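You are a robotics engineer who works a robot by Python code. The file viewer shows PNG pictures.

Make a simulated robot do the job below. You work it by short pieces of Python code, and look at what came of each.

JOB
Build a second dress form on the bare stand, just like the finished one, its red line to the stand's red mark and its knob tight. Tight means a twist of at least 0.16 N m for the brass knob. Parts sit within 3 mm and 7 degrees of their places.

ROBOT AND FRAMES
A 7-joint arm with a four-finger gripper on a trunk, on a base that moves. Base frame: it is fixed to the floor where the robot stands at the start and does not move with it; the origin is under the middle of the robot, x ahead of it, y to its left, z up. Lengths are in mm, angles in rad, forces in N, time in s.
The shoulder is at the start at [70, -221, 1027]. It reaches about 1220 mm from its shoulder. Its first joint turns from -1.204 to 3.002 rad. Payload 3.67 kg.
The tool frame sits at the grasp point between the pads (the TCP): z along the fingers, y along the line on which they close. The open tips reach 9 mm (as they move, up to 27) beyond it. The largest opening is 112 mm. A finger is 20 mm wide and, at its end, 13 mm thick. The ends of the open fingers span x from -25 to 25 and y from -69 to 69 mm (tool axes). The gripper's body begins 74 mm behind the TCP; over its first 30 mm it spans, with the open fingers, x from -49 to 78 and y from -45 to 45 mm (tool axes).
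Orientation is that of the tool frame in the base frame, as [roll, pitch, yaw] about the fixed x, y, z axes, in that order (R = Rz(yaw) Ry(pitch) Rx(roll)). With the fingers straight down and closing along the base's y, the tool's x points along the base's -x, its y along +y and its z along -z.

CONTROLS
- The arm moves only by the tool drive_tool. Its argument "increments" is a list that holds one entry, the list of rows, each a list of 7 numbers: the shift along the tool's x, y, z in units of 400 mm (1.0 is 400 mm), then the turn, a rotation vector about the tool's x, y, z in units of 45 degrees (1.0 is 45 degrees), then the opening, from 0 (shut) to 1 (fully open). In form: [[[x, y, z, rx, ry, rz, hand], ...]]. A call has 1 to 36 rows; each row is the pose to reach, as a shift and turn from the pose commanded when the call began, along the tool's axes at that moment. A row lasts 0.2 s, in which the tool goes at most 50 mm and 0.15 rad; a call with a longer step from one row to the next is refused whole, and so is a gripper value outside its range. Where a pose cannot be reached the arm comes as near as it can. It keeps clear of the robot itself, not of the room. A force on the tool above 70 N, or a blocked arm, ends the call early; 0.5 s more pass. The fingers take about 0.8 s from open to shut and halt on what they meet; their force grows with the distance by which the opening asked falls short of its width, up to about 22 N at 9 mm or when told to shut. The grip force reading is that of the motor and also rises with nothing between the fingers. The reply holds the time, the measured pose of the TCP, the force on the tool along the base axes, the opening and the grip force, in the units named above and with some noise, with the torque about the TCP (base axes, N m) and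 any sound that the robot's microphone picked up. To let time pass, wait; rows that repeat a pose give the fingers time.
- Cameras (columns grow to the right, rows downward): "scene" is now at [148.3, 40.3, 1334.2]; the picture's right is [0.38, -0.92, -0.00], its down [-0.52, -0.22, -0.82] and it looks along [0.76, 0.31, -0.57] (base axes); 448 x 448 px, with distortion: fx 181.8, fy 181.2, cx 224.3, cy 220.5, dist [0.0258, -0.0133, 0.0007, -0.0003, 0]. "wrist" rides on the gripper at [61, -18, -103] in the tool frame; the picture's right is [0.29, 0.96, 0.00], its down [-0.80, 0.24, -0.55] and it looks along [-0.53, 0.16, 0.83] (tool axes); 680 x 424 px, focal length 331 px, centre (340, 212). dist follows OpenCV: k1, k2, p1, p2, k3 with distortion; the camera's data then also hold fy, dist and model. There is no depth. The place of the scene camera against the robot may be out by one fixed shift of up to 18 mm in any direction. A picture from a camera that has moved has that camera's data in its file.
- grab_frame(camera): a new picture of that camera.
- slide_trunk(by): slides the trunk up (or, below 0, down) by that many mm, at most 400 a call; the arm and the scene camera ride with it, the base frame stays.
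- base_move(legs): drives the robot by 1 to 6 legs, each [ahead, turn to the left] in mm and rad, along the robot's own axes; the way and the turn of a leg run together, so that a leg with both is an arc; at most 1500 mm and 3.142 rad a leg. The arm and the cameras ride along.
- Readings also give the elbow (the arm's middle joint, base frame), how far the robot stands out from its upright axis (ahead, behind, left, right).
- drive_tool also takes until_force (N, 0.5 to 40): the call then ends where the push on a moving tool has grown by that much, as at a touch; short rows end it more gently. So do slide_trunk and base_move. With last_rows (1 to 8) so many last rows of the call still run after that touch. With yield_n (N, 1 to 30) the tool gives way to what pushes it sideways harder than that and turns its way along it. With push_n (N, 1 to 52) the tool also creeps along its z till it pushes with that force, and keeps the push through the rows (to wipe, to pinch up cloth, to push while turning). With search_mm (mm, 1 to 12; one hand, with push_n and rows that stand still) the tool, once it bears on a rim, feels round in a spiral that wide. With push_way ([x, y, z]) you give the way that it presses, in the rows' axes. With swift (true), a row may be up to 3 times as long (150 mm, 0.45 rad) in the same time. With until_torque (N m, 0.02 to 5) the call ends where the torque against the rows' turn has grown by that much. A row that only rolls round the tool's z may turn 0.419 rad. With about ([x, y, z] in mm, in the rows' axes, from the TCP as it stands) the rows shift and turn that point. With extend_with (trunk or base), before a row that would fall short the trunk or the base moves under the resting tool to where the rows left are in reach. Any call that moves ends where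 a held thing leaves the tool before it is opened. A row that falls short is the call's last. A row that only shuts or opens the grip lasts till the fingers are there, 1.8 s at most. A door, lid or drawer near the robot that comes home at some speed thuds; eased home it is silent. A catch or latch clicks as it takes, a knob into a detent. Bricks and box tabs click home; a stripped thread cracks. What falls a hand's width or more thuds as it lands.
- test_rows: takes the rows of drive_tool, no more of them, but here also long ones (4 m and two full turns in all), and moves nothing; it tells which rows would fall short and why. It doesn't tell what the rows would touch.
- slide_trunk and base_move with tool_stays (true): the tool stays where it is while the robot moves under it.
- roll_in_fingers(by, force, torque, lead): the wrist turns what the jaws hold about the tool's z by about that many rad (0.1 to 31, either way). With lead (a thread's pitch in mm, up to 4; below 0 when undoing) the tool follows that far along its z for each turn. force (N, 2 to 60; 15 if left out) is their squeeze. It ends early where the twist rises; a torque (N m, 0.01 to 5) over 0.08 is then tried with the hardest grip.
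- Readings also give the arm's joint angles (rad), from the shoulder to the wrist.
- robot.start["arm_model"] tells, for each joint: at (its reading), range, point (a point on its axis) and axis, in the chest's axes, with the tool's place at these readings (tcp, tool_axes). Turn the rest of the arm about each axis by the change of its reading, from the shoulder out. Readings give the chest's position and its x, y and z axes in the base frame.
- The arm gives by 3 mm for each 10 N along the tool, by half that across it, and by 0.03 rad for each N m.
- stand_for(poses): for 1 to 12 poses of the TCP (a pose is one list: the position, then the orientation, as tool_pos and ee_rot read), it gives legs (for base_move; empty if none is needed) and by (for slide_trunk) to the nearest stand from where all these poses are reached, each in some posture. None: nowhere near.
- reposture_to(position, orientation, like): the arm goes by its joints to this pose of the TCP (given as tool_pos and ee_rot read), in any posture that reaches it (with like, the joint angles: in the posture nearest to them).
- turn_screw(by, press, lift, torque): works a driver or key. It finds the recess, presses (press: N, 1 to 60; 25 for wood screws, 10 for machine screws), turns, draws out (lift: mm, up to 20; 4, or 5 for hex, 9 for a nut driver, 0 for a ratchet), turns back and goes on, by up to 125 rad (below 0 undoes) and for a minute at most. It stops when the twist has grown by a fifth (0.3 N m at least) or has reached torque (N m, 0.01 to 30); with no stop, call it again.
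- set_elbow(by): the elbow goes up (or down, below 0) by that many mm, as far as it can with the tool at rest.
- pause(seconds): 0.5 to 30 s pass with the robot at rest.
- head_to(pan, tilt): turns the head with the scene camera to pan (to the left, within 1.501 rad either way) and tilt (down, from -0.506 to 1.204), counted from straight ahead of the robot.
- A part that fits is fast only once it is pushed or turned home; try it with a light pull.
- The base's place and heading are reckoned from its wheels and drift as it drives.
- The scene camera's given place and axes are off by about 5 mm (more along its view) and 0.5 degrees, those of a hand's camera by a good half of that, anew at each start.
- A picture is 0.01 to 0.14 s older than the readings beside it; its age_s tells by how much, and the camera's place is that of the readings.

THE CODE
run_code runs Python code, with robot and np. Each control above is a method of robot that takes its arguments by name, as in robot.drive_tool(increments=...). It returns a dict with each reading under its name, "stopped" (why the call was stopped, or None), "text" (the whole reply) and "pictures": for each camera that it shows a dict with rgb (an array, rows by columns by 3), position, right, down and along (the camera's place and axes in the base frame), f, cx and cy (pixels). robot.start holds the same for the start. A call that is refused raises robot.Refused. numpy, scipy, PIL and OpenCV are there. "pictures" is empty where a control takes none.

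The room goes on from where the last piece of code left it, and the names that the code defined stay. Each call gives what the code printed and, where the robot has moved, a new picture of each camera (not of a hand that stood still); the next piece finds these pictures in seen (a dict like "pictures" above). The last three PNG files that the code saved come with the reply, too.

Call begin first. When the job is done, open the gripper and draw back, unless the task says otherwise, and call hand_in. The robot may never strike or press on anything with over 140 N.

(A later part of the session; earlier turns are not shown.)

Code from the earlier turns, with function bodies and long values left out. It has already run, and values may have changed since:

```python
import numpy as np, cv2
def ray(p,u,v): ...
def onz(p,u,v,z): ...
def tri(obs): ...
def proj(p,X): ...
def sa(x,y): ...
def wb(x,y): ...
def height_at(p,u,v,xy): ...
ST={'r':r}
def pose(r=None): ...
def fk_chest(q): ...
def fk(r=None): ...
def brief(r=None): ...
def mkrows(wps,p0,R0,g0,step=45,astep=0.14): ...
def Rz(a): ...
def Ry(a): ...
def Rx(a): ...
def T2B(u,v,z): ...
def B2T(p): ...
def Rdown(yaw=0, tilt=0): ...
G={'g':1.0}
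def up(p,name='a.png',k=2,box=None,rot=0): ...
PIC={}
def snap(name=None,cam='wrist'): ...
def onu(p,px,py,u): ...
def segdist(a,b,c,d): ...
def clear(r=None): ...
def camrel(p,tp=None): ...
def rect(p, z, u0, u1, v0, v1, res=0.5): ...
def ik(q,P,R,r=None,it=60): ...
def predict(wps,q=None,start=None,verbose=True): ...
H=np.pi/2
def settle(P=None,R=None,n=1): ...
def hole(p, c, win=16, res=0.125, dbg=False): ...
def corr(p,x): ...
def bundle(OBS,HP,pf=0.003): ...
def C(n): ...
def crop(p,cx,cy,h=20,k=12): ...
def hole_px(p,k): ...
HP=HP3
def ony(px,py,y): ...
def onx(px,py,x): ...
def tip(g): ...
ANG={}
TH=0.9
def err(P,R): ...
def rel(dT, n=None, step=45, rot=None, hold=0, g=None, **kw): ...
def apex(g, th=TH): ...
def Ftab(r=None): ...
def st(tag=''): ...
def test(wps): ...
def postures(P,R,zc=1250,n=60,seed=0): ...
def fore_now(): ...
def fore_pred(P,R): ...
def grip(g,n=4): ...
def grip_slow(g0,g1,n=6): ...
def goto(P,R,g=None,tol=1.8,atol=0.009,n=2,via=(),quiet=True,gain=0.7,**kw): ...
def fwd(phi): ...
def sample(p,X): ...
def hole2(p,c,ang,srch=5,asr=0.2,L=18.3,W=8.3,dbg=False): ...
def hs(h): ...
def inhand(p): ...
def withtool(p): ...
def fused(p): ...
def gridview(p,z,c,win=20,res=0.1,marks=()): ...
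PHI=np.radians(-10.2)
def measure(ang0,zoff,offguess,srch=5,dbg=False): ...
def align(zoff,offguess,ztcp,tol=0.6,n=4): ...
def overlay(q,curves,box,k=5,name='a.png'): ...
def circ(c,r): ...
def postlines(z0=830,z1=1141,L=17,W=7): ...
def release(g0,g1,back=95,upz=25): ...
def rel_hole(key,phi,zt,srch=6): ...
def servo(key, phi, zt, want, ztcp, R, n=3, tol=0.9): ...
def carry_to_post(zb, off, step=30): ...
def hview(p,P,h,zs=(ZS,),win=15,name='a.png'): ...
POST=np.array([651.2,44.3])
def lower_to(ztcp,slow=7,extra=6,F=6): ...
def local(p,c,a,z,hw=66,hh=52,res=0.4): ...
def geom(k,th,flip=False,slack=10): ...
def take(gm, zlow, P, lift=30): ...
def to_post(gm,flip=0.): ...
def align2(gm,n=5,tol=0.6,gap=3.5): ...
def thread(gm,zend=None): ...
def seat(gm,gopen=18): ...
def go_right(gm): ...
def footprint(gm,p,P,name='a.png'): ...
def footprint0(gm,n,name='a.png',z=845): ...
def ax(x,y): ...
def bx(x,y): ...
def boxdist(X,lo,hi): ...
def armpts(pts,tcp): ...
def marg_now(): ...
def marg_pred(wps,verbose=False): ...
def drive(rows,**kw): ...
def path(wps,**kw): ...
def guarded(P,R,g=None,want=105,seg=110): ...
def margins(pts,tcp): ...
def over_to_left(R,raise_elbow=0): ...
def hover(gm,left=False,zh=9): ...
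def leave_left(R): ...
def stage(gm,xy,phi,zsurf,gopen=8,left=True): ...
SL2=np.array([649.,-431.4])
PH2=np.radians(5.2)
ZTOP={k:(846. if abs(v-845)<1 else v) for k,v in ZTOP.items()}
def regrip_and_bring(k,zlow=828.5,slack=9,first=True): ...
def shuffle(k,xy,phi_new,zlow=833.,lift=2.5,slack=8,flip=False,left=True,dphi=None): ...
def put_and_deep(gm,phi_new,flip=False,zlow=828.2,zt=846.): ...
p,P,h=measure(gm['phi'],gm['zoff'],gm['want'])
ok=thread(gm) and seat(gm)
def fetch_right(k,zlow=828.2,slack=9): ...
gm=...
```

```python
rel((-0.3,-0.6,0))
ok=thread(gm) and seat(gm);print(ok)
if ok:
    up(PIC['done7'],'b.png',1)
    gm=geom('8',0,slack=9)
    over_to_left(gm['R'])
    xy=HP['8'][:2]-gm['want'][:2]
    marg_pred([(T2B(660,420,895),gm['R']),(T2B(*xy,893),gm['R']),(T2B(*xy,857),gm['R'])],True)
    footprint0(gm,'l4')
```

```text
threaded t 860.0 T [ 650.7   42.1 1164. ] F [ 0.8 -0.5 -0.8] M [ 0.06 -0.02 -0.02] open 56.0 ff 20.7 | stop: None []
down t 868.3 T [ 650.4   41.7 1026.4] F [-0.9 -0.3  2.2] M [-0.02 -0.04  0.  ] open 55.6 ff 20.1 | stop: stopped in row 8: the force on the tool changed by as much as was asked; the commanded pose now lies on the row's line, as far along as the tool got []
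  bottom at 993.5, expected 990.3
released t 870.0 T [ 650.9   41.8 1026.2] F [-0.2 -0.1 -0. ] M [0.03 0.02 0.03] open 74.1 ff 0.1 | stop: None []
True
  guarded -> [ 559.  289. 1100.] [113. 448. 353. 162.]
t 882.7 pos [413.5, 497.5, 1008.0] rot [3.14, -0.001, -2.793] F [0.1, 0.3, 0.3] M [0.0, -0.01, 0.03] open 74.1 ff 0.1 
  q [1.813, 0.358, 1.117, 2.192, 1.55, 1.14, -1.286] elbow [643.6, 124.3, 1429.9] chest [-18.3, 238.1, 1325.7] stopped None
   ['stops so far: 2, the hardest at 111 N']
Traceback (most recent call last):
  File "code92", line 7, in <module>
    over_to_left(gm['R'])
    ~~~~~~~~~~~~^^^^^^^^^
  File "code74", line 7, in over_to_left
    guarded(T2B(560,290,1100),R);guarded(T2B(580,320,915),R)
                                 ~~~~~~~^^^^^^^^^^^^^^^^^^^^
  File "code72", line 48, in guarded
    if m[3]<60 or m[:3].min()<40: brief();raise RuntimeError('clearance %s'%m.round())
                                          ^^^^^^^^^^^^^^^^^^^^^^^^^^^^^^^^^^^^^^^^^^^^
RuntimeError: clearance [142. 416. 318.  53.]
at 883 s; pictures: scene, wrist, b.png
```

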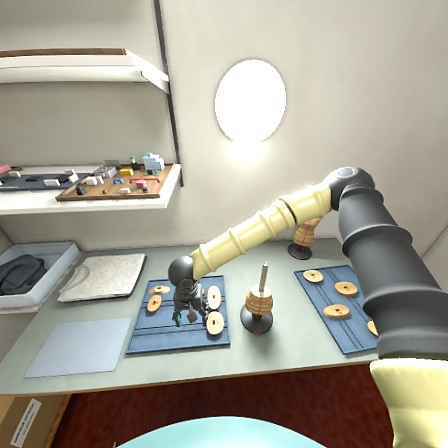

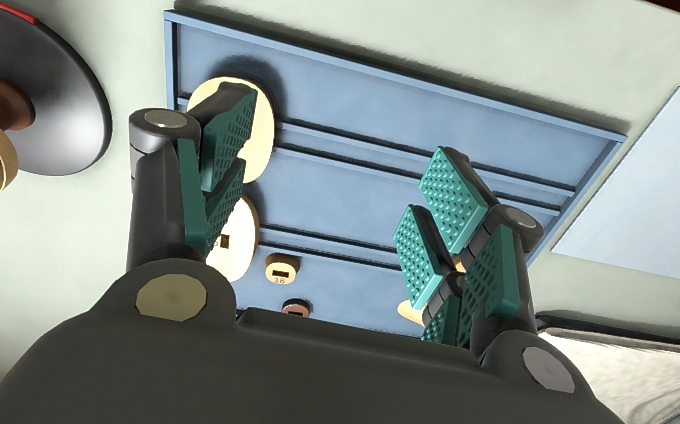

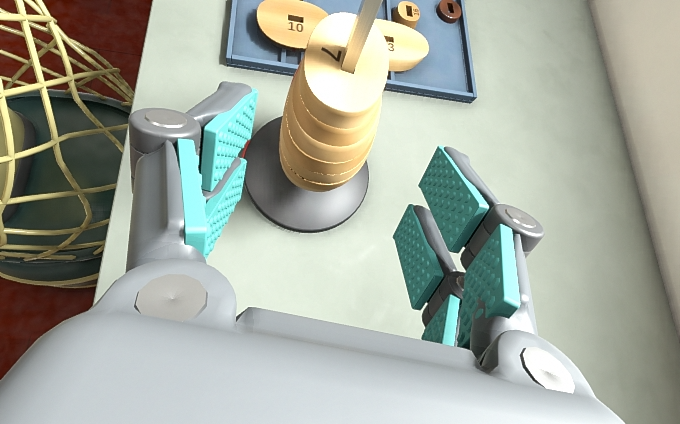

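```python
ST['r']=robot.set_elbow(by=45);clear();print(marg_now().round())
xy=HP['8'][:2]-gm['want'][:2]
marg_pred([(T2B(570,370,915),gm['R']),(T2B(660,420,893),gm['R']),(T2B(*xy,890),gm['R']),(T2B(*xy,857),gm['R'])],True)
footprint0(gm,'l4')
```

```text
T: tcp [ 571.62  303.25 1007.9 ] elbow [ 636.88 -106.36 1473.56] wrist [ 571.41  303.33 1229.39] post dist upper 323 fore 191 hand 271
[129. 435. 387. 137.]
   to [570. 370. 915.] shelf,wall,form,post [132. 410. 371.  94.] q [ 1.76  0.14  0.98  2.04  1.48  0.99 -1.2 ] elbow [ 665.  -19. 1404.] e 0.000
   to [660. 420. 893.] shelf,wall,form,post [ 94. 384. 371.  92.] q [ 1.7   0.08  1.    1.77  1.59  1.   -1.41] elbow [ 669.   14. 1373.] e 0.000
   to [733. 498. 890.] shelf,wall,form,post [ 60. 327. 384.  98.] q [ 1.63 -0.05  1.06  1.47  1.7   1.06 -1.6 ] elbow [ 666.   80. 1340.] e 0.000
   to [733. 498. 857.] shelf,wall,form,post [ 83. 327. 408.  84.] q [ 1.59 -0.06  1.03  1.44  1.67  1.04 -1.6 ] elbow [ 665.   87. 1319.] e 0.000
at 884 s; pictures: scene, wrist, a.png
```

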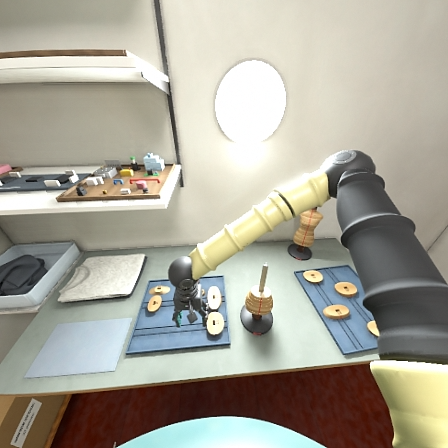

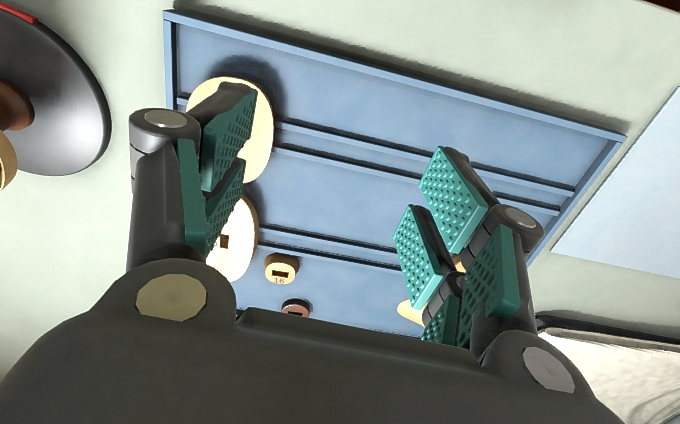

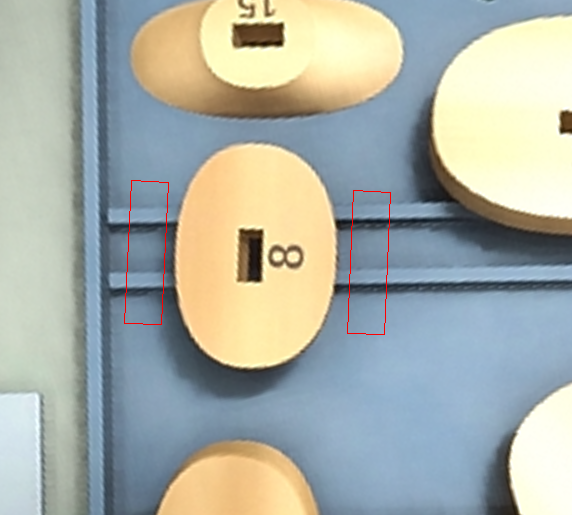

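```python
guarded.__defaults__=(None,75,110)
guarded(T2B(570,370,915),gm['R']);guarded(T2B(660,420,893),gm['R'],g=gm['g'])
def hover(gm,left=False,zh=9,za=12):
    k=gm['k'];z=ZTOP[k]+zh-gm['dz'];xy=HP[k][:2]-gm['want'][:2]
    if left: guarded(T2B(*xy,z+za),gm['R'],g=gm['g'],seg=80)
    else: goto(T2B(*xy,z+25),gm['R'],g=gm['g'],n=1)
    p,P,h=servo(k,gm['phi'],ZTOP[k],gm['want'],z,gm['R']);HP[k]=h['c'].copy();gm['ang']=h['ang']
    print('  margins',marg_now().round());return p,P,h
ZTOP['8']=846.
p,P,h=hover(gm,left=True)
p,P,h=take(gm,834.,P,lift=28)
```

```text
guarded -> [568. 368. 915.] [135. 412. 373.  95.]
  guarded -> [662. 423. 893.] [ 93. 384. 376.  93.]
  guarded -> [734. 495. 891.] [ 60. 326. 408. 101.]
  servo e [-0.3 -3.6 10.7] [ 0. -3.  4.] c [734.31 501.58 846.  ] ang 87.8 L 18.58 W 8.70 sc 0.93
  servo e [ 1.1 -0.2 -0.6] [ 1. -3.  3.] c [734.73 502.14 846.  ] ang 87.9 L 18.53 W 8.69 sc 0.92
  servo e [ 0.8  0.  -1.4] [-8. -0. -4.] c [734.37 501.71 846.  ] ang 88.0 L 18.44 W 8.66 sc 0.94
  margins [ 66. 325. 410.  97.]
at depth t 895.7 T [735.6 500.4 861.9] F [-1.  -0.3 -1. ] M [0.01 0.01 0.01] open 64.9 ff 0.0 | stop: None []
  hole-tcp [ -0.9   1.9 -15.6] want [0.1 2.  0. ]
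shut t 898.0 T [735.5 500.8 861.6] F [0.1 0.4 0.3] M [-0.01  0.01  0.  ] open 55.5 ff 21.2 | stop: None []
lifted t 900.2 T [735.2 500.3 888.8] F [ 0.5  0.1 -0.1] M [-0.02 -0.01 -0.03] open 55.5 ff 21.6 | stop: None []
  in hand c [ -0.01   1.6  -15.76] ang 88.0 L 18.61 W 8.79 sc 0.74
at 900 s; pictures: scene, wrist
```

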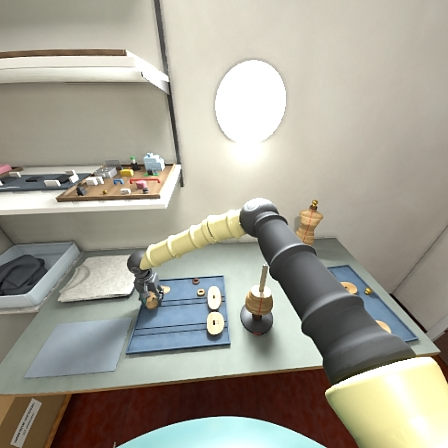

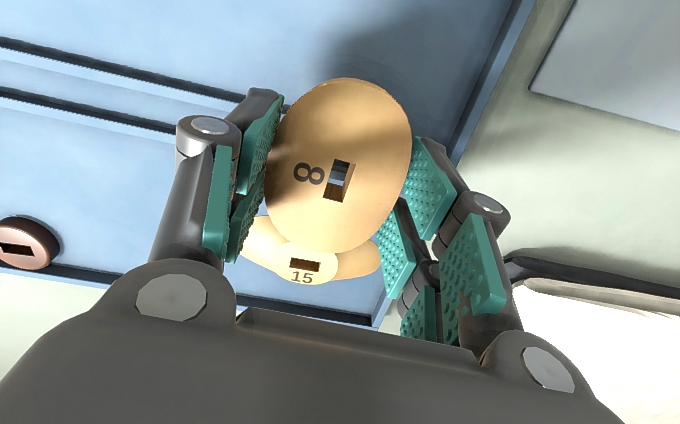

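```python
def leave_left(R):
    P=B2T(pose()[0])
    if P[1]>440 and P[0]>680: guarded(T2B(660,420,P[2]),R,seg=80)
    guarded(T2B(570,min(max(P[1],290),370),max(P[2],910)),R,seg=80);guarded(T2B(560,290,1100),R,seg=100);guarded(T2B(530,230,1280),R,seg=200)
stage(gm,SL2,PH2,831)
gm=regrip_and_bring('8',zlow=830)
```

```text
guarded -> [661. 418. 889.] [ 97. 382. 372.  89.]
  guarded -> [569. 370. 910.] [133. 409. 374.  95.]
  guarded -> [ 561.  289. 1099.] [112. 461. 434. 202.]
  guarded -> [ 527.  230. 1280.] [151. 535. 527. 294.]
set down t 926.2 T [ 647.7 -429.4  861.1] F [-0.   0.7  0.6] M [0.04 0.01 0.02] open 55.5 ff 21.8 | stop: stopped in row 15: the force on the tool changed by as much as was asked; the commanded pose now lies on the row's line, as far along as the tool got []
  expected z 861.8
open t 928.1 T [ 647.6 -431.8  860.8] F [-0.2  0.1  0.1] M [ 0.04  0.01 -0.02] open 63.7 ff 0.1 | stop: None []
  servo e [ 0.8 -3.1 24.2] [2. 7. 6.] c [ 649.58 -428.78  846.  ] ang 5.4 L 18.41 W 8.57 sc 1.15
  servo e [-0.4 -1.5  0.7] [-3. -0.  6.] c [ 648.87 -428.32  846.  ] ang 5.5 L 18.57 W 8.70 sc 1.05
  servo e [ 0.1 -0.2  0.4] [-1. -4. -2.] c [ 650.07 -428.95  846.  ] ang 5.5 L 18.58 W 8.73 sc 1.10
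  margins [618. 402. 244. 447.]
at depth t 942.3 T [ 647.5 -432.1  865.8] F [-0.   0.8 -0.4] M [0.05 0.03 0.02] open 64.1 ff 0.2 | stop: None []
  hole-tcp [  2.2   4.1 -19.2] want [1.7 3.6 0. ]
shut t 945.1 T [ 647.3 -432.2  866.7] F [ 0.  -0.1  0.8] M [0. 0. 0.] open 55.6 ff 21.3 | stop: None []
lifted t 947.4 T [ 647.  -431.7  895.7] F [-0.   0.2 -0.2] M [ 0.   -0.02  0.02] open 55.6 ff 21.6 | stop: None []
  in hand c [  1.5    3.75 -19.52] ang 6.1 L 18.43 W 8.69 sc 0.83
  in-hand change [-0.   0.1  0. ] c [  2.59   3.27 -19.51] ang -11.2 L 18.37 W 8.84 sc 0.67
  aligned 4 [0.6 0.2 0.8] [ 1. -5. -4.]
at 962 s; pictures: scene, wrist, a.png
```

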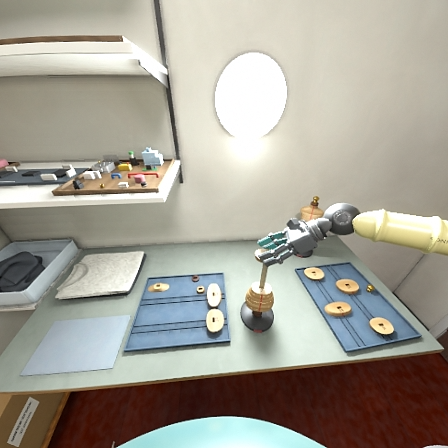

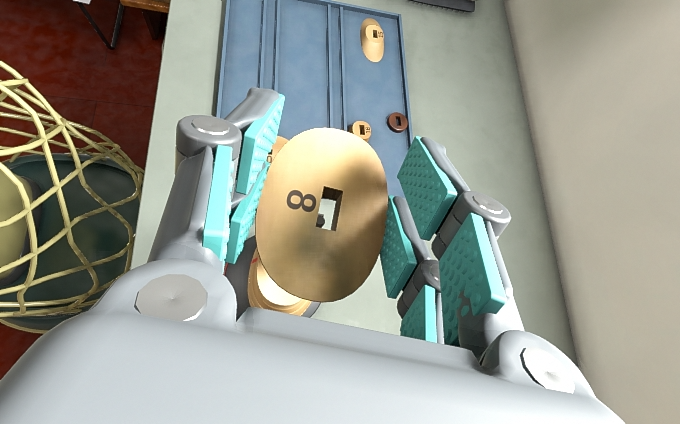

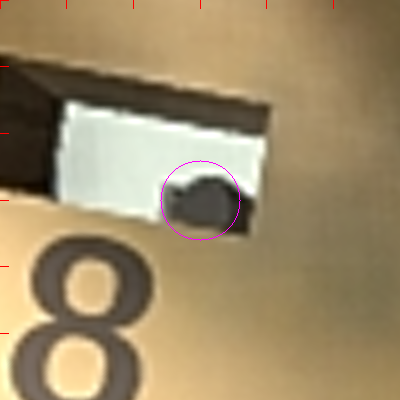

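```python
rel((-1.3,-0.5,0),rot=(0,0,0.012),hold=1)
ok=thread(gm) and seat(gm);print(ok)
if ok:
    up(PIC['done8'],'b.png',1)
    gm=geom('9',TH,slack=8);go_right(gm);p,P,h=hover(gm);footprint0(gm,'R0','a.png',832)
```

```text
threaded t 969.7 T [ 649.4   41.3 1166.3] F [ 0.9 -0.5  0.4] M [ 0.03 -0.03 -0.04] open 55.6 ff 21.4 | stop: None []
down t 977.8 T [ 647.6   41.6 1039.6] F [ 0.4 -0.5  0.6] M [-0.01  0.01 -0.01] open 55.6 ff 21.5 | stop: stopped in row 12: the force on the tool changed by as much as was asked; the commanded pose now lies on the row's line, as far along as the tool got []
  bottom at 1005.1, expected 1005.3
released t 979.5 T [ 648.4   42.4 1040.3] F [-0.  -0.1  0.1] M [-0.04  0.01  0.02] open 74.3 ff 0.0 | stop: None []
True
  servo e [ 1.8 -0.  24.6] [-3.  1. -0.] c [ 562.46 -438.97  846.  ] ang 5.1 L 18.37 W 8.53 sc 1.21
  servo e [ 0.9 -0.2  1.2] [2. 1. 2.] c [ 562.62 -438.38  846.  ] ang 5.1 L 18.62 W 8.74 sc 1.09
  servo e [ 0.3  0.7 -0.5] [2. 1. 3.] c [ 562.73 -439.38  846.  ] ang 5.1 L 18.49 W 8.68 sc 1.08
  margins [620. 489. 330. 450.]
at 991 s; pictures: scene, wrist, b.png, a.png
```

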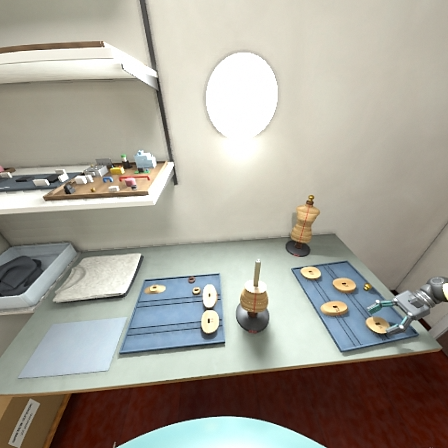

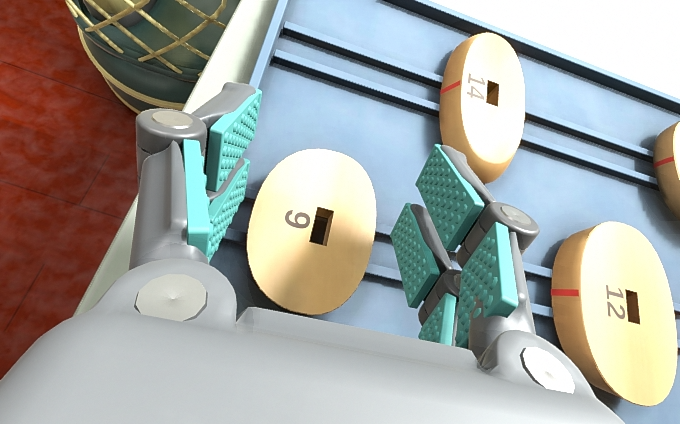

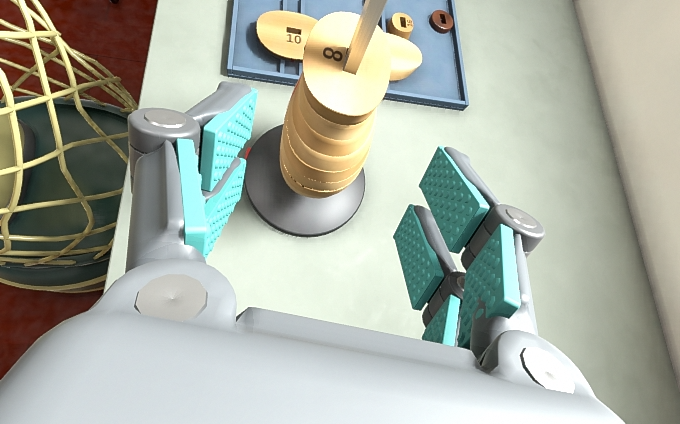

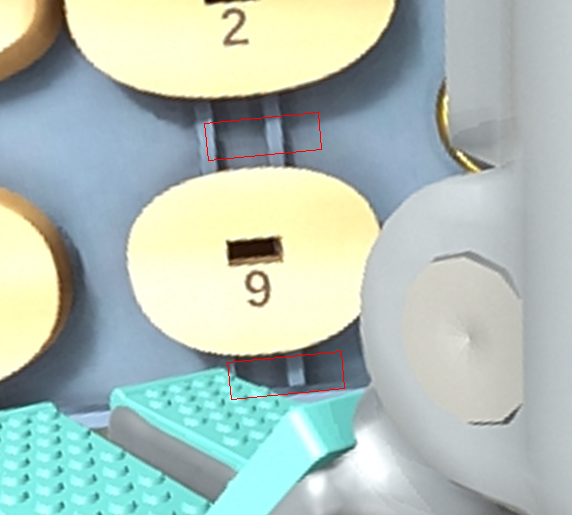

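```python
p,P,h=take(gm,835,P)
p,P,h=to_post(gm);hview(p,P,h)
```

```text
at depth t 995.1 T [ 560.4 -442.9  870.3] F [ 0.2 -0.5 -0.1] M [-0.   -0.01  0.01] open 71.7 ff 0.0 | stop: None []
  hole-tcp [  3.    3.2 -24.4] want [3.2 2.9 0. ]
shut t 998.1 T [ 559.7 -443.2  870.3] F [-0.1  0.1  0.1] M [ 0.01 -0.    0.  ] open 62.1 ff 21.3 | stop: None []
lifted t 1000.5 T [ 560.3 -443.5  900.7] F [-0.2 -0.  -0.6] M [-0.01  0.    0.02] open 62.1 ff 20.7 | stop: None []
  in hand c [  3.12   2.98 -24.32] ang 5.7 L 18.59 W 8.75 sc 0.69
  in-hand change [-0.1 -0.   0. ] c [  3.76   2.12 -24.3 ] ang -10.4 L 18.63 W 8.86 sc 0.68
  aligned 2 [-0.6 -0.2  0.1] [-3.  7.  2.]
at 1013 s; pictures: scene, wrist, a.png
```

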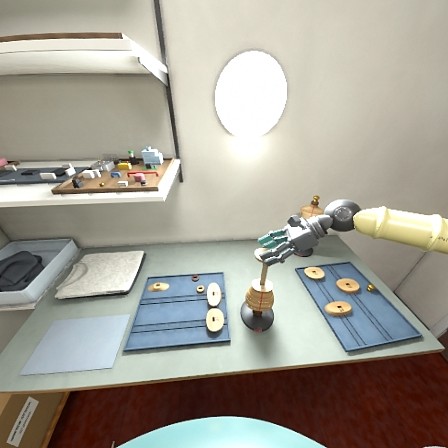

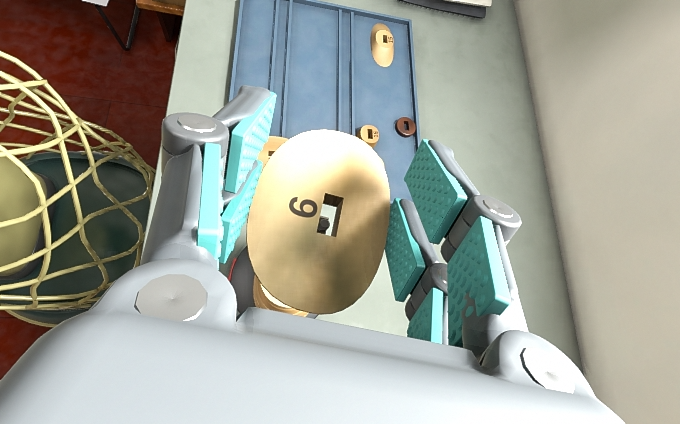

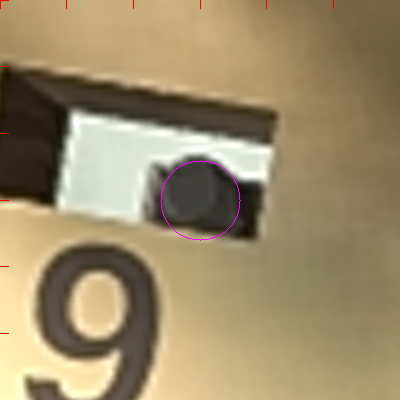

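```python
ok=thread(gm) and seat(gm);print(ok)
G['top']=1035
_marg=margins
def margins(pts,tcp):
    m=_marg(pts,tcp);X,r=armpts(pts,tcp);n=70;Y=X[:n]
    m[3]=min(m[3],(np.hypot(np.maximum(np.hypot(Y[:,0]-POST[0],Y[:,1]-POST[1])-45,0),np.maximum(Y[:,2]-G['top'],0))-r[:n]).min()+15)
    return m
def over_to_left(R,raise_elbow=0,last=(570,340,915)):
    P=B2T(pose()[0]);Rn=pose()[1]
    if P[2]<1270: path([(T2B(min(P[0],620),min(P[1],-70),max(P[2],1000)),Rn),(T2B(570,-120,1285),Rdown(-1.3,0.3))])
    path([(T2B(530,230,1280),R)],step=40)
    guarded(T2B(560,290,1100),R)
    if raise_elbow: ST['r']=robot.set_elbow(by=raise_elbow)
    guarded(T2B(*last),R)
if ok:
    up(PIC['done9'],'b.png',1)
    gm=geom('10',0,slack=8)
    over_to_left(gm['R'],130,(590,280,930));clear()
    xy=HP['10'][:2]-gm['want'][:2]
    marg_pred([(T2B(*xy,893),gm['R']),(T2B(*xy,857),gm['R'])],True)
```

```text
threaded t 1020.2 T [ 647.5   42.9 1169.6] F [ 0.6  0.7 -1.1] M [ 0.03  0.01 -0.01] open 62.1 ff 20.9 | stop: None []
down t 1028.1 T [ 647.3   43.9 1057.9] F [ 0.  -0.7  1.7] M [-0.   -0.01 -0.05] open 62.1 ff 20.7 | stop: stopped in row 14: the force on the tool changed by as much as was asked; the commanded pose now lies on the row's line, as far along as the tool got []
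  bottom at 1018.6, expected 1020.3
released t 1029.7 T [ 647.2   44.3 1057.6] F [0.  0.1 0.5] M [-0.01 -0.02 -0.02] open 81.5 ff 0.1 | stop: None []
True
  guarded -> [ 558.  291. 1101.] [113. 462. 409. 192.]
  guarded -> [591. 279. 930.] [155. 439. 442. 118.]
  T: tcp [591.23 278.64 929.7 ] elbow [ 621.86  -35.46 1515.81] wrist [ 590.07  278.22 1152.01] post dist upper 335 fore 173 hand 241
   to [628. 225. 893.] shelf,wall,form,post [173. 423. 390.  53.] q [ 2.    0.23  0.64  2.11  1.59  0.67 -1.45] elbow [ 627.  -76. 1490.] e 0.000
   to [628. 225. 857.] shelf,wall,form,post [211. 415. 379.  36.] q [ 1.95  0.2   0.62  2.07  1.52  0.64 -1.41] elbow [ 639.  -64. 1464.] e 0.000
at 1044 s; pictures: scene, wrist, b.png
```

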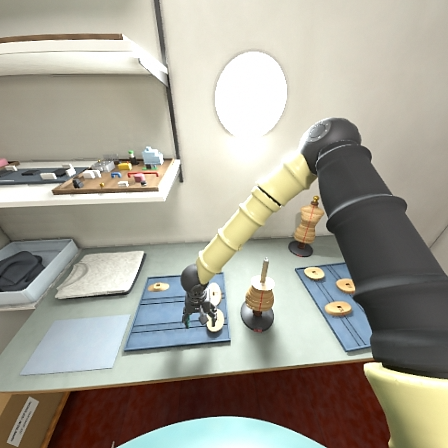

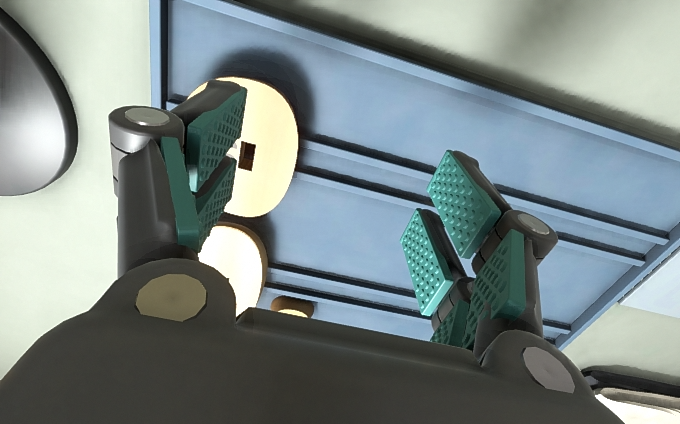

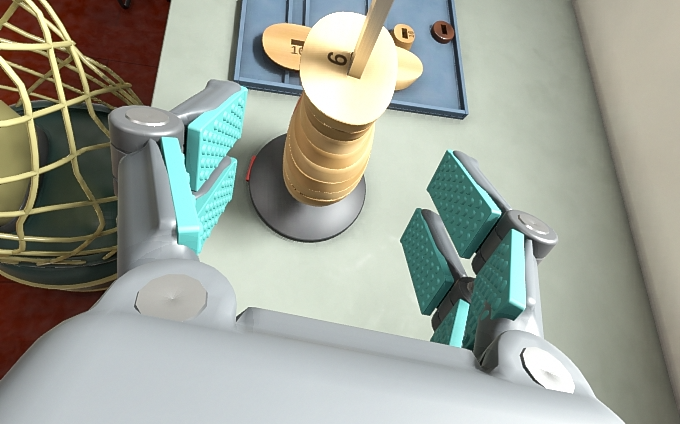

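```python
ST['r']=robot.set_elbow(by=55);clear();brief();print(marg_now().round())
marg_pred([(T2B(*xy,893),gm['R']),(T2B(*xy,857),gm['R'])],True)
```

```text
T: tcp [591.03 278.4  929.3 ] elbow [ 594.89   43.7  1570.57] wrist [ 592.9   278.58 1150.34] post dist upper 372 fore 203 hand 241
t 1044.8 pos [440.8, 482.2, 929.3] rot [-3.141, 0.001, -2.751] F [0.5, 0.1, 0.2] M [0.02, 0.02, 0.0] open 81.5 ff 0.1 
  q [2.175, -0.007, 0.595, 2.152, 1.775, 0.49, -1.401] elbow [532.1, 265.9, 1570.9] chest [-17.2, 237.3, 1300.4] stopped None
   ['stops so far: 2, the hardest at 111 N']
[140. 458. 508. 147.]
   to [628. 225. 893.] shelf,wall,form,post [155. 433. 451.  83.] q [ 2.12  0.06  0.5   2.11  1.72  0.45 -1.48] elbow [ 612.    7. 1544.] e 0.000
   to [628. 225. 857.] shelf,wall,form,post [179. 426. 445.  74.] q [ 2.07  0.01  0.46  2.08  1.64  0.41 -1.4 ] elbow [ 624.   29. 1518.] e 0.000
at 1045 s; pictures: scene, wrist
```

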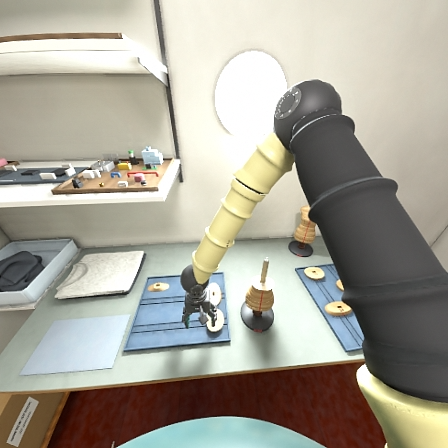

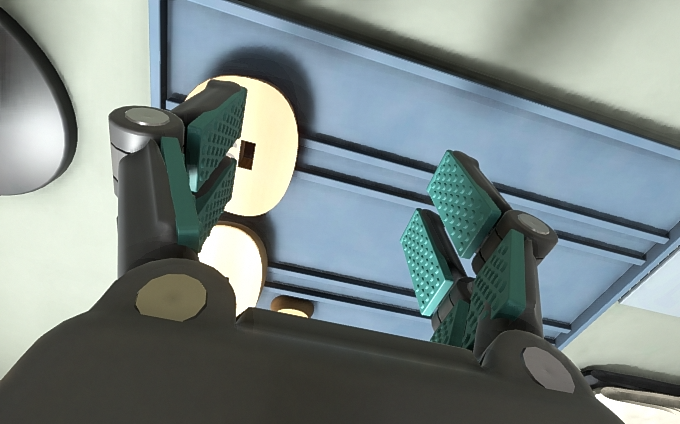

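```python
ZTOP['10']=846.
p,P,h=hover(gm,left=True)
assert marg_now()[3]>65
p,P,h=take(gm,835.,P,lift=28);print(marg_now().round())
```

```text
guarded -> [629. 225. 891.] [174. 432. 452.  84.]
  servo e [ 2.3  0.6 12.4] [-2. -3. -0.] c [626.48 230.2  846.  ] ang 90.8 L 18.41 W 8.61 sc 1.11
  servo e [-0.2  0.1  1.6] [-2. -3. -1.] c [626.2  231.94 846.  ] ang 90.8 L 18.48 W 8.65 sc 1.12
  margins [176. 432. 451.  81.]
at depth t 1052.0 T [626.  226.3 856.6] F [-0.8 -0.  -0.8] M [-0.01 -0.02  0.  ] open 81.5 ff 0.2 | stop: None []
  hole-tcp [  0.4   4.8 -10.7] want [-0.   6.2  0. ]
shut t 1054.7 T [624.7 225.1 856.9] F [-0.1  0.2 -0. ] M [0.01 0.01 0.  ] open 71.1 ff 22.0 | stop: None []
lifted t 1056.9 T [627.3 224.8 884.4] F [-0.2 -0.1 -0.7] M [-0.   -0.03 -0.01] open 71.1 ff 21.5 | stop: None []
  in hand c [  0.21   5.85 -10.76] ang 90.8 L 18.47 W 8.67 sc 0.92
[176. 433. 451.  81.]
at 1057 s; pictures: scene, wrist
```

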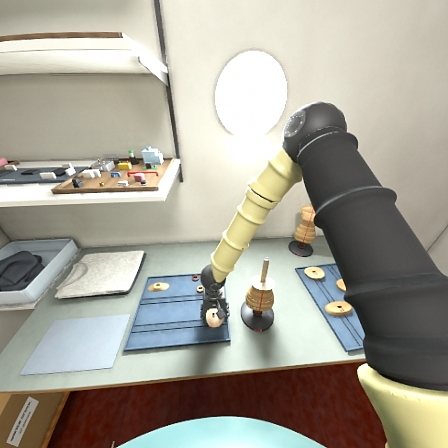

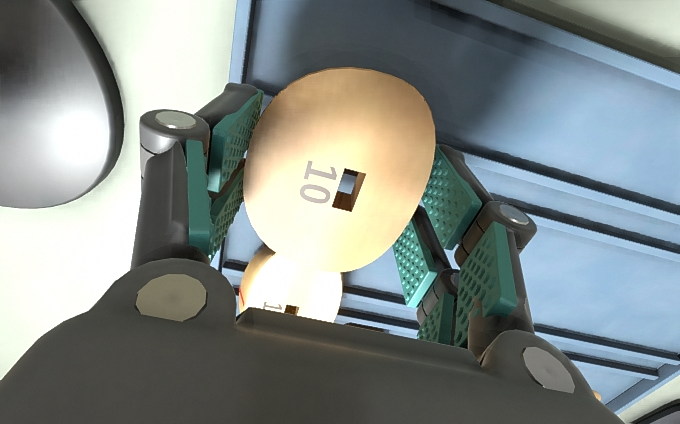

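```python
stage(gm,SL2,PH2,831)
gm=regrip_and_bring('10',zlow=831.5)
```

```text
guarded -> [571. 290. 910.] [143. 465. 525. 158.]
  guarded -> [ 561.  290. 1098.] [112. 498. 567. 213.]
  guarded -> [ 528.  232. 1281.] [148. 532. 596. 294.]
set down t 1081.1 T [ 644.  -430.2  856.9] F [0.3 0.3 0.1] M [-0.01 -0.03 -0.04] open 71.1 ff 21.4 | stop: stopped in row 16: the force on the tool changed by as much as was asked; the commanded pose now lies on the row's line, as far along as the tool got []
  expected z 856.8
open t 1082.8 T [ 644.4 -430.2  856.7] F [ 0.1 -0.  -0.2] M [ 0.03 -0.01  0.01] open 80.4 ff 0.2 | stop: None []
  servo e [ 0.3 -4.4 24.5] [7. 4. 3.] c [ 649.07 -428.95  846.  ] ang 5.2 L 18.49 W 8.59 sc 1.14
  servo e [ 0.3 -0.7 -1.1] [-0.  2.  2.] c [ 648.42 -428.36  846.  ] ang 5.2 L 18.49 W 8.65 sc 1.11
  margins [618. 406. 248. 444.]
at depth t 1095.1 T [ 643.  -430.3  865.6] F [ 0.1 -0.6  0. ] M [ 0.03 -0.01  0.  ] open 81.1 ff 0.0 | stop: None []
  hole-tcp [  5.1   2.8 -19.7] want [6.1 1.8 0. ]
shut t 1097.8 T [ 642.7 -430.6  866. ] F [-0.1 -0.2  0.9] M [ 0.01 -0.01 -0.02] open 71.7 ff 21.4 | stop: None []
lifted t 1100.6 T [ 644.1 -430.2  897.2] F [ 0.1  0.2 -0.9] M [ 0.02 -0.03 -0.01] open 71.7 ff 20.9 | stop: None []
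  in hand c [  5.58   3.13 -19.63] ang 5.2 L 18.43 W 8.63 sc 0.83
  in-hand change [-0.1 -0.1  0. ] c [  6.29   1.4  -19.58] ang -10.8 L 18.78 W 8.67 sc 0.63
  aligned 2 [-0.1 -0.5  0.8] [2. 3. 2.]
at 1113 s; pictures: scene, wrist, a.png
```

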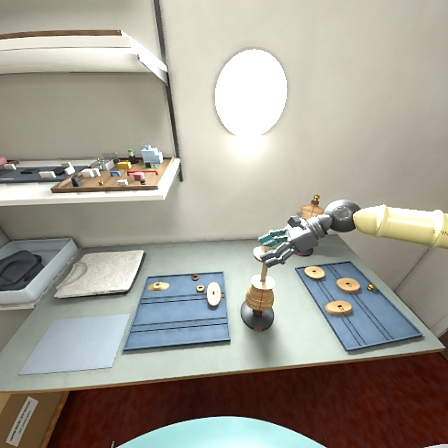

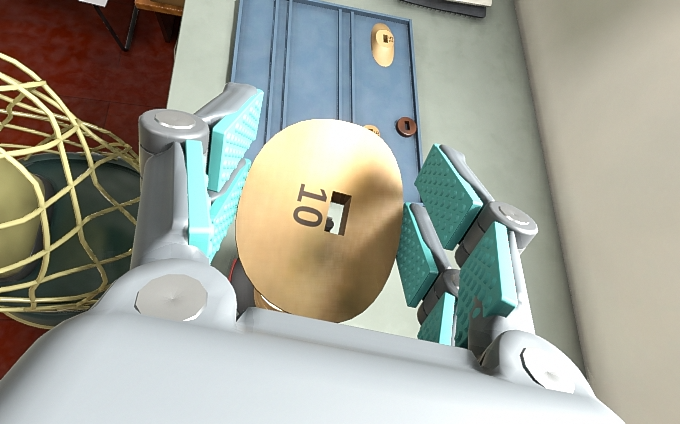

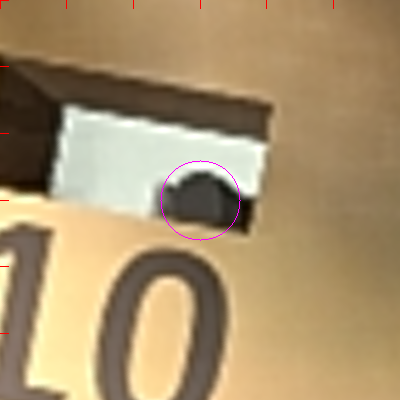

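```python
rel((-1.0,-1.1,0),hold=1)
ok=thread(gm) and seat(gm);print(ok)
G['top']=1050
_marg2=margins
def margins(pts,tcp):
    m=_marg2(pts,tcp);m[2]+=15;return m   # the form is only 45 mm deep toward the robot
if ok:
    up(PIC['done10'],'b.png',1)
    gm=geom('11',TH,slack=8);go_right(gm);p,P,h=hover(gm)
```

```text
stop with bottom at 1143.9 [ 1.7  0.9 -0.4]
threaded t 1122.6 T [ 646.    42.7 1166. ] F [ 0.5  0.9 -1.1] M [ 0.03 -0.    0.03] open 71.7 ff 21.7 | stop: None []
down t 1129.4 T [ 645.    41.9 1069.5] F [-1.   3.1  1.8] M [ 0.   -0.02  0.02] open 71.7 ff 21.0 | stop: stopped in row 12: the force on the tool changed by as much as was asked; the commanded pose now lies on the row's line, as far along as the tool got []
  bottom at 1034.9, expected 1035.3
released t 1131.6 T [ 645.1   41.9 1069.1] F [0.1 0.3 0.2] M [ 0.04 -0.02  0.  ] open 90.2 ff 0.1 | stop: None []
True
  servo e [-0.4 -2.9 25.7] [-4. -6.  2.] c [ 838.53 -296.31  846.  ] ang 5.3 L 18.43 W 8.58 sc 1.28
  servo e [-0.3  1.9 -0.6] [ 4. -0. -1.] c [ 838.75 -295.31  846.  ] ang 5.3 L 18.46 W 8.62 sc 1.16
  servo e [ 0.2  0.4 -0.1] [ 3.  0. -1.] c [ 838.37 -296.05  846.  ] ang 5.1 L 18.42 W 8.59 sc 1.14
  margins [605. 217.  40. 383.]
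at 1142 s; pictures: scene, wrist, b.png
```

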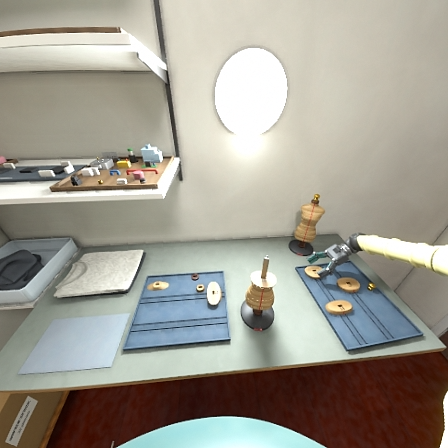

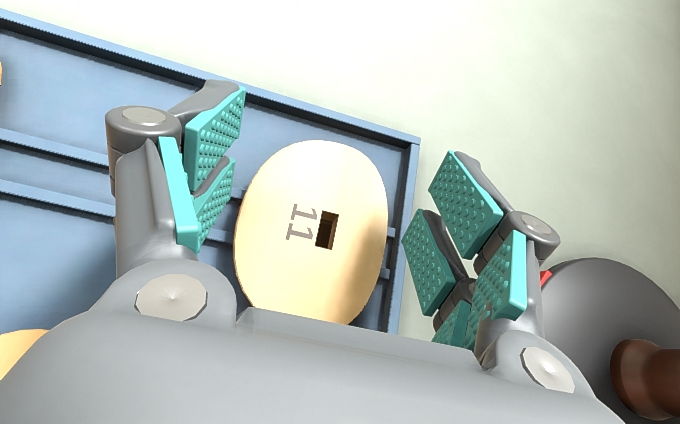

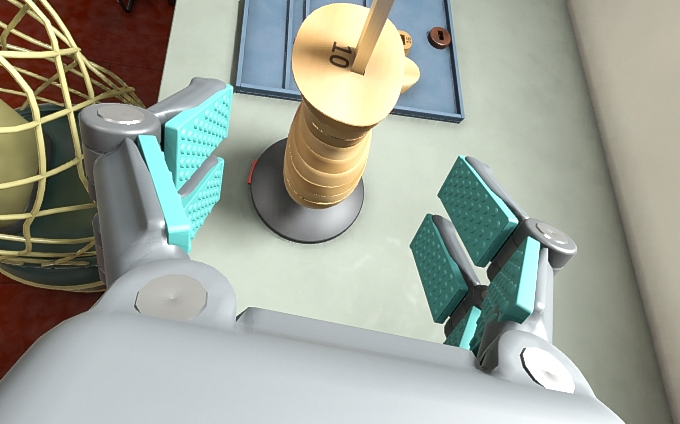

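```python
p,P,h=take(gm,835,P)
rel((-30,0,15))
p,P,h=to_post(gm);hview(p,P,h)
```

```text
at depth t 1146.2 T [ 834.  -298.2  869. ] F [-0.2 -0.  -0.6] M [0.04 0.03 0.01] open 82.5 ff 0.0 | stop: stopped in row 16: the force on the tool changed by as much as was asked; the commanded pose now lies on the row's line, as far along as the tool got []
  hole-tcp [  6.    2.1 -22.5] want [6.  1.4 0. ]
shut t 1150.0 T [ 832.4 -300.2  869.2] F [ 0.1 -0.1  0. ] M [-0.01  0.01 -0.01] open 73.5 ff 21.5 | stop: None []
lifted t 1152.3 T [ 833.9 -297.9  899.7] F [-0.3 -0.7 -0.6] M [-0.03 -0.01  0.02] open 73.5 ff 21.9 | stop: None []
  in hand c [  5.32   1.98 -22.57] ang 5.5 L 18.45 W 8.62 sc 1.09
  in-hand change [ 0.  -0.1  0. ] c [  5.73   0.32 -22.56] ang -10.1 L 18.74 W 8.72 sc 0.60
  aligned 4 [ 0.1  0.4 -0.5] [-1. -3.  1.]
at 1167 s; pictures: scene, wrist, a.png
```

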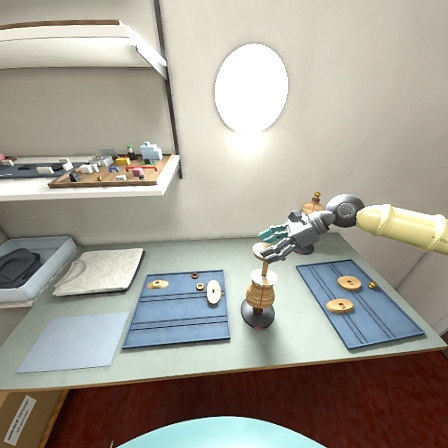

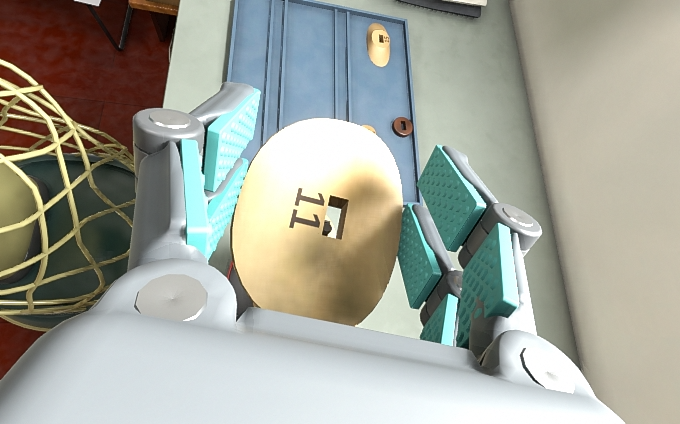

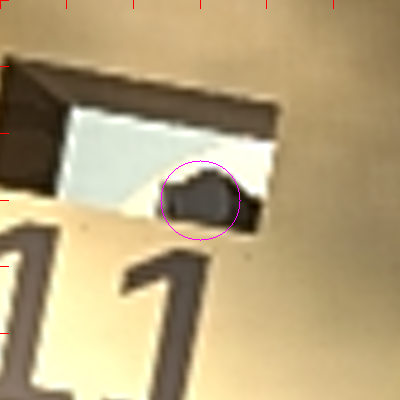

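```python
rel((-0.4,-0.2,0))
ok=thread(gm) and seat(gm);print(ok)
G['top']=1065
if ok:
    up(PIC['done11'],'b.png',1)
    gm=geom('12',0.83,slack=9);go_right(gm);p,P,h=hover(gm)
    o=[(C('R2'),398,250),(C('R3'),207,207)];print(B2T(tri(o)[0]))
```

```text
threaded t 1174.0 T [ 646.2   43.7 1167.9] F [ 0.7  0.6 -0.3] M [ 0.02 -0.01  0.  ] open 73.5 ff 21.4 | stop: None []
down t 1180.7 T [ 645.1   45.2 1088.1] F [ 0.1 -1.6  0.6] M [-0.01  0.07 -0.02] open 73.5 ff 21.5 | stop: stopped in row 14: the force on the tool changed by as much as was asked; the commanded pose now lies on the row's line, as far along as the tool got []
  bottom at 1050.5, expected 1050.3
released t 1182.0 T [ 645.    45.3 1088. ] F [-0.2 -0.4  0.2] M [-0.01 -0.01 -0.02] open 92.5 ff 0.1 | stop: None []
True
  servo e [ 0.1 -0.5 23.8] [-5. -1. -6.] c [ 753.54 -422.    846.  ] ang 5.3 L 18.45 W 8.56 sc 1.14
  servo e [-0.9  0.7  3.1] [-2.  4.  1.] c [ 754.46 -421.29  846.  ] ang 5.2 L 18.54 W 8.65 sc 1.16
  servo e [ 0.1  0.2 -1.7] [-1.  4.  1.] c [ 754.01 -422.35  846.  ] ang 5.1 L 18.46 W 8.63 sc 1.17
  margins [616. 302. 164. 424.]
[ 730.63 -522.38  847.6 ]
at 1193 s; pictures: scene, wrist, b.png
```

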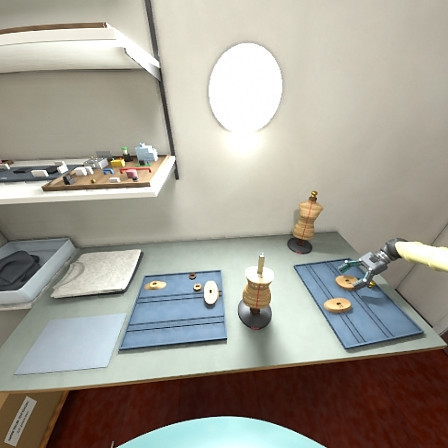

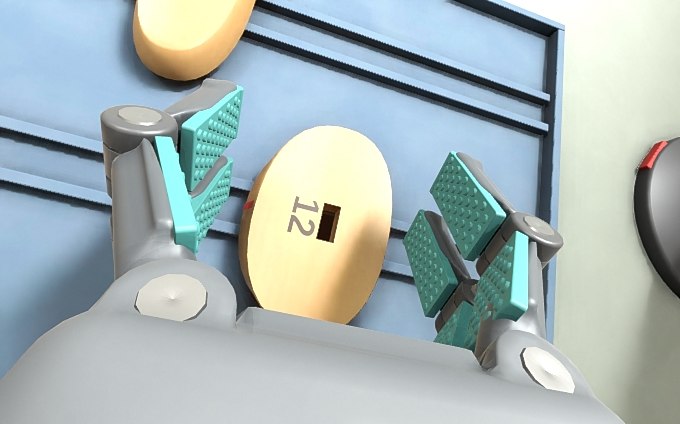

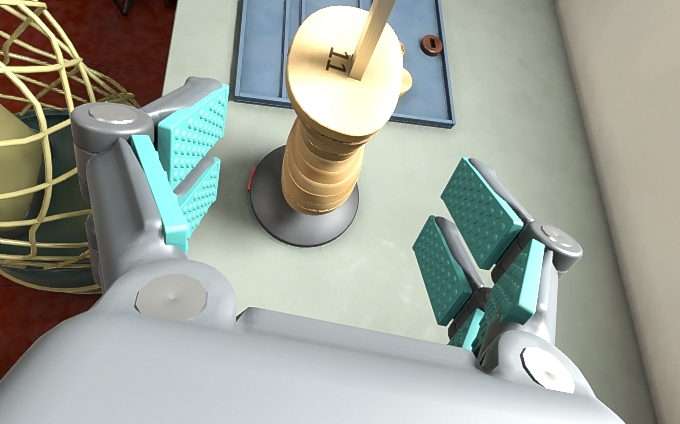

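```python
p,P,h=take(gm,828.2,P);up(p,'b.png',1)
p,P,h=to_post(gm);hview(p,P,h)
```

```text
at depth t 1197.8 T [ 749.5 -422.7  861.8] F [-0.  -0.9  0.3] M [ 0.03 -0.01  0.  ] open 84.0 ff 0.0 | stop: None []
  hole-tcp [  4.7   0.7 -15.6] want [5.6 1.4 0. ]
shut t 1200.6 T [ 749.1 -421.9  862.9] F [ 0.5 -0.4  1.7] M [-0.04  0.01  0.05] open 74.0 ff 21.2 | stop: None []
lifted t 1203.1 T [ 748.8 -422.8  892.1] F [ 0.1 -0.4 -0.3] M [ 0.02 -0.01  0.01] open 74.0 ff 20.9 | stop: None []
  in hand c [  5.     0.17 -15.69] ang 5.2 L 18.44 W 8.63 sc 1.06
  goto [ 646.3   45.5 1204.3] err [-0.1  1.3 -2.9] [ 4.  1. -5.]
  in-hand change [-0.  -0.2  0. ] c [  4.8   -1.34 -15.69] ang -10.9 L 18.73 W 8.68 sc 0.53
  aligned 1 [0.  0.2 0.3] [-3.  1. -5.]
at 1214 s; pictures: scene, wrist, b.png, a.png
```

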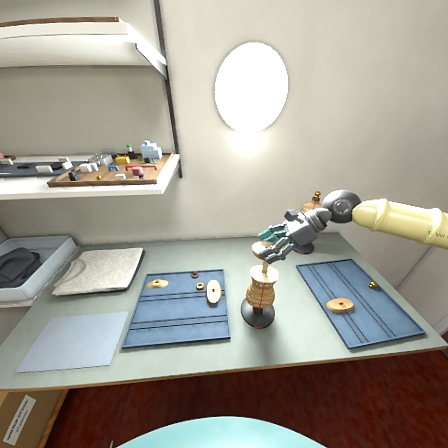

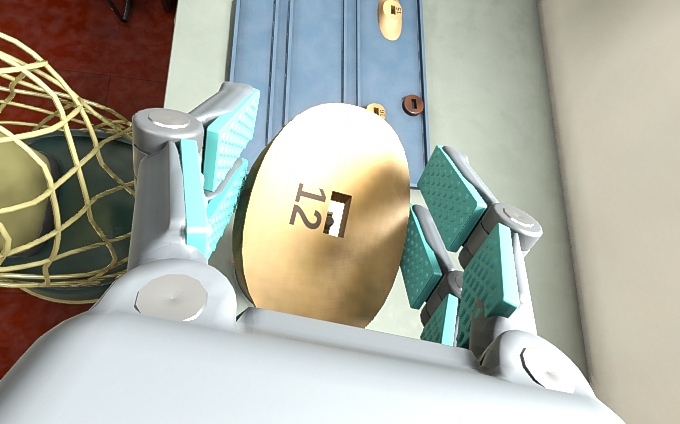

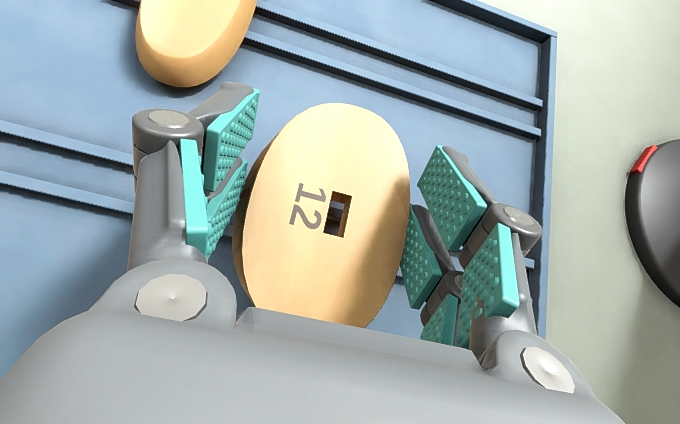

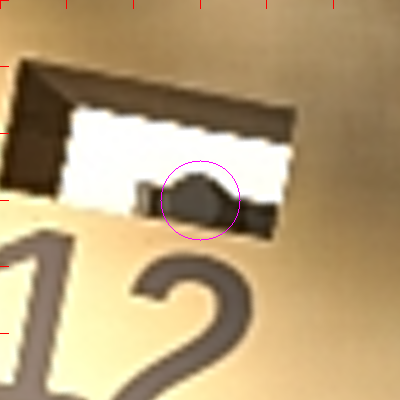

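```python
rel((-0.3,0,0))
ok=thread(gm) and seat(gm);print(ok)
G['top']=1080
if ok:
    up(PIC['done12'],'b.png',1)
    ZTOP['13']=846.;gm=geom('13',0,slack=8)
    over_to_left(gm['R'],160,(620,290,930));ST['r']=robot.set_elbow(by=35);clear()
    xy=HP['13'][:2]-gm['want'][:2]
    marg_pred([(T2B(*xy,893),gm['R']),(T2B(*xy,857),gm['R']),(T2B(650,290,861),gm['R']),(T2B(623,340,861),Rdown(-H,0))],True)
```

```text
threaded t 1221.5 T [ 646.5   46.5 1160.2] F [-2.3 -0.5 -0.1] M [-0.01  0.04  0.01] open 74.0 ff 21.5 | stop: None []
down t 1227.0 T [ 646.9   45.  1097.7] F [-0.1 -0.7  0.6] M [-0.03  0.06 -0.02] open 74.0 ff 21.7 | stop: stopped in row 11: the force on the tool changed by as much as was asked; the commanded pose now lies on the row's line, as far along as the tool got []
  bottom at 1067.0, expected 1065.3
released t 1229.4 T [ 646.8   45.2 1097.6] F [-0.1  0.   0.1] M [ 0.03 -0.01  0.  ] open 92.8 ff 0.1 | stop: None []
True
  guarded -> [ 559.  293. 1097.] [113. 456. 377. 163.]
  guarded -> [621. 292. 932.] [137. 432. 445. 114.]
  T: tcp [620.92 291.42 930.3 ] elbow [ 605.25   -9.65 1528.53] wrist [ 620.15  291.58 1153.31] post dist upper 340 fore 186 hand 249
   to [745. 227. 893.] shelf,wall,form,post [137. 315. 374.  60.] q [ 2.01  0.24  0.65  1.86  1.88  0.72 -1.84] elbow [ 627.  -79. 1467.] e 0.000
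   to [745. 227. 857.] shelf,wall,form,post [198. 315. 364.  44.] q [ 1.96  0.21  0.63  1.84  1.84  0.69 -1.82] elbow [ 637.  -67. 1444.] e 0.000
   to [650. 290. 861.] shelf,wall,form,post [150. 347. 391.  55.] q [ 2.01  0.07  0.64  1.99  1.75  0.61 -1.51] elbow [ 632.    9. 1473.] e 0.000
   to [623. 340. 861.] shelf,wall,form,post [ 95. 413. 455. 101.] q [ 2.13 -0.19  0.54  1.98  2.01  0.4   0.01] elbow [ 592.  139. 1519.] e 0.000
at 1244 s; pictures: scene, wrist, b.png
```

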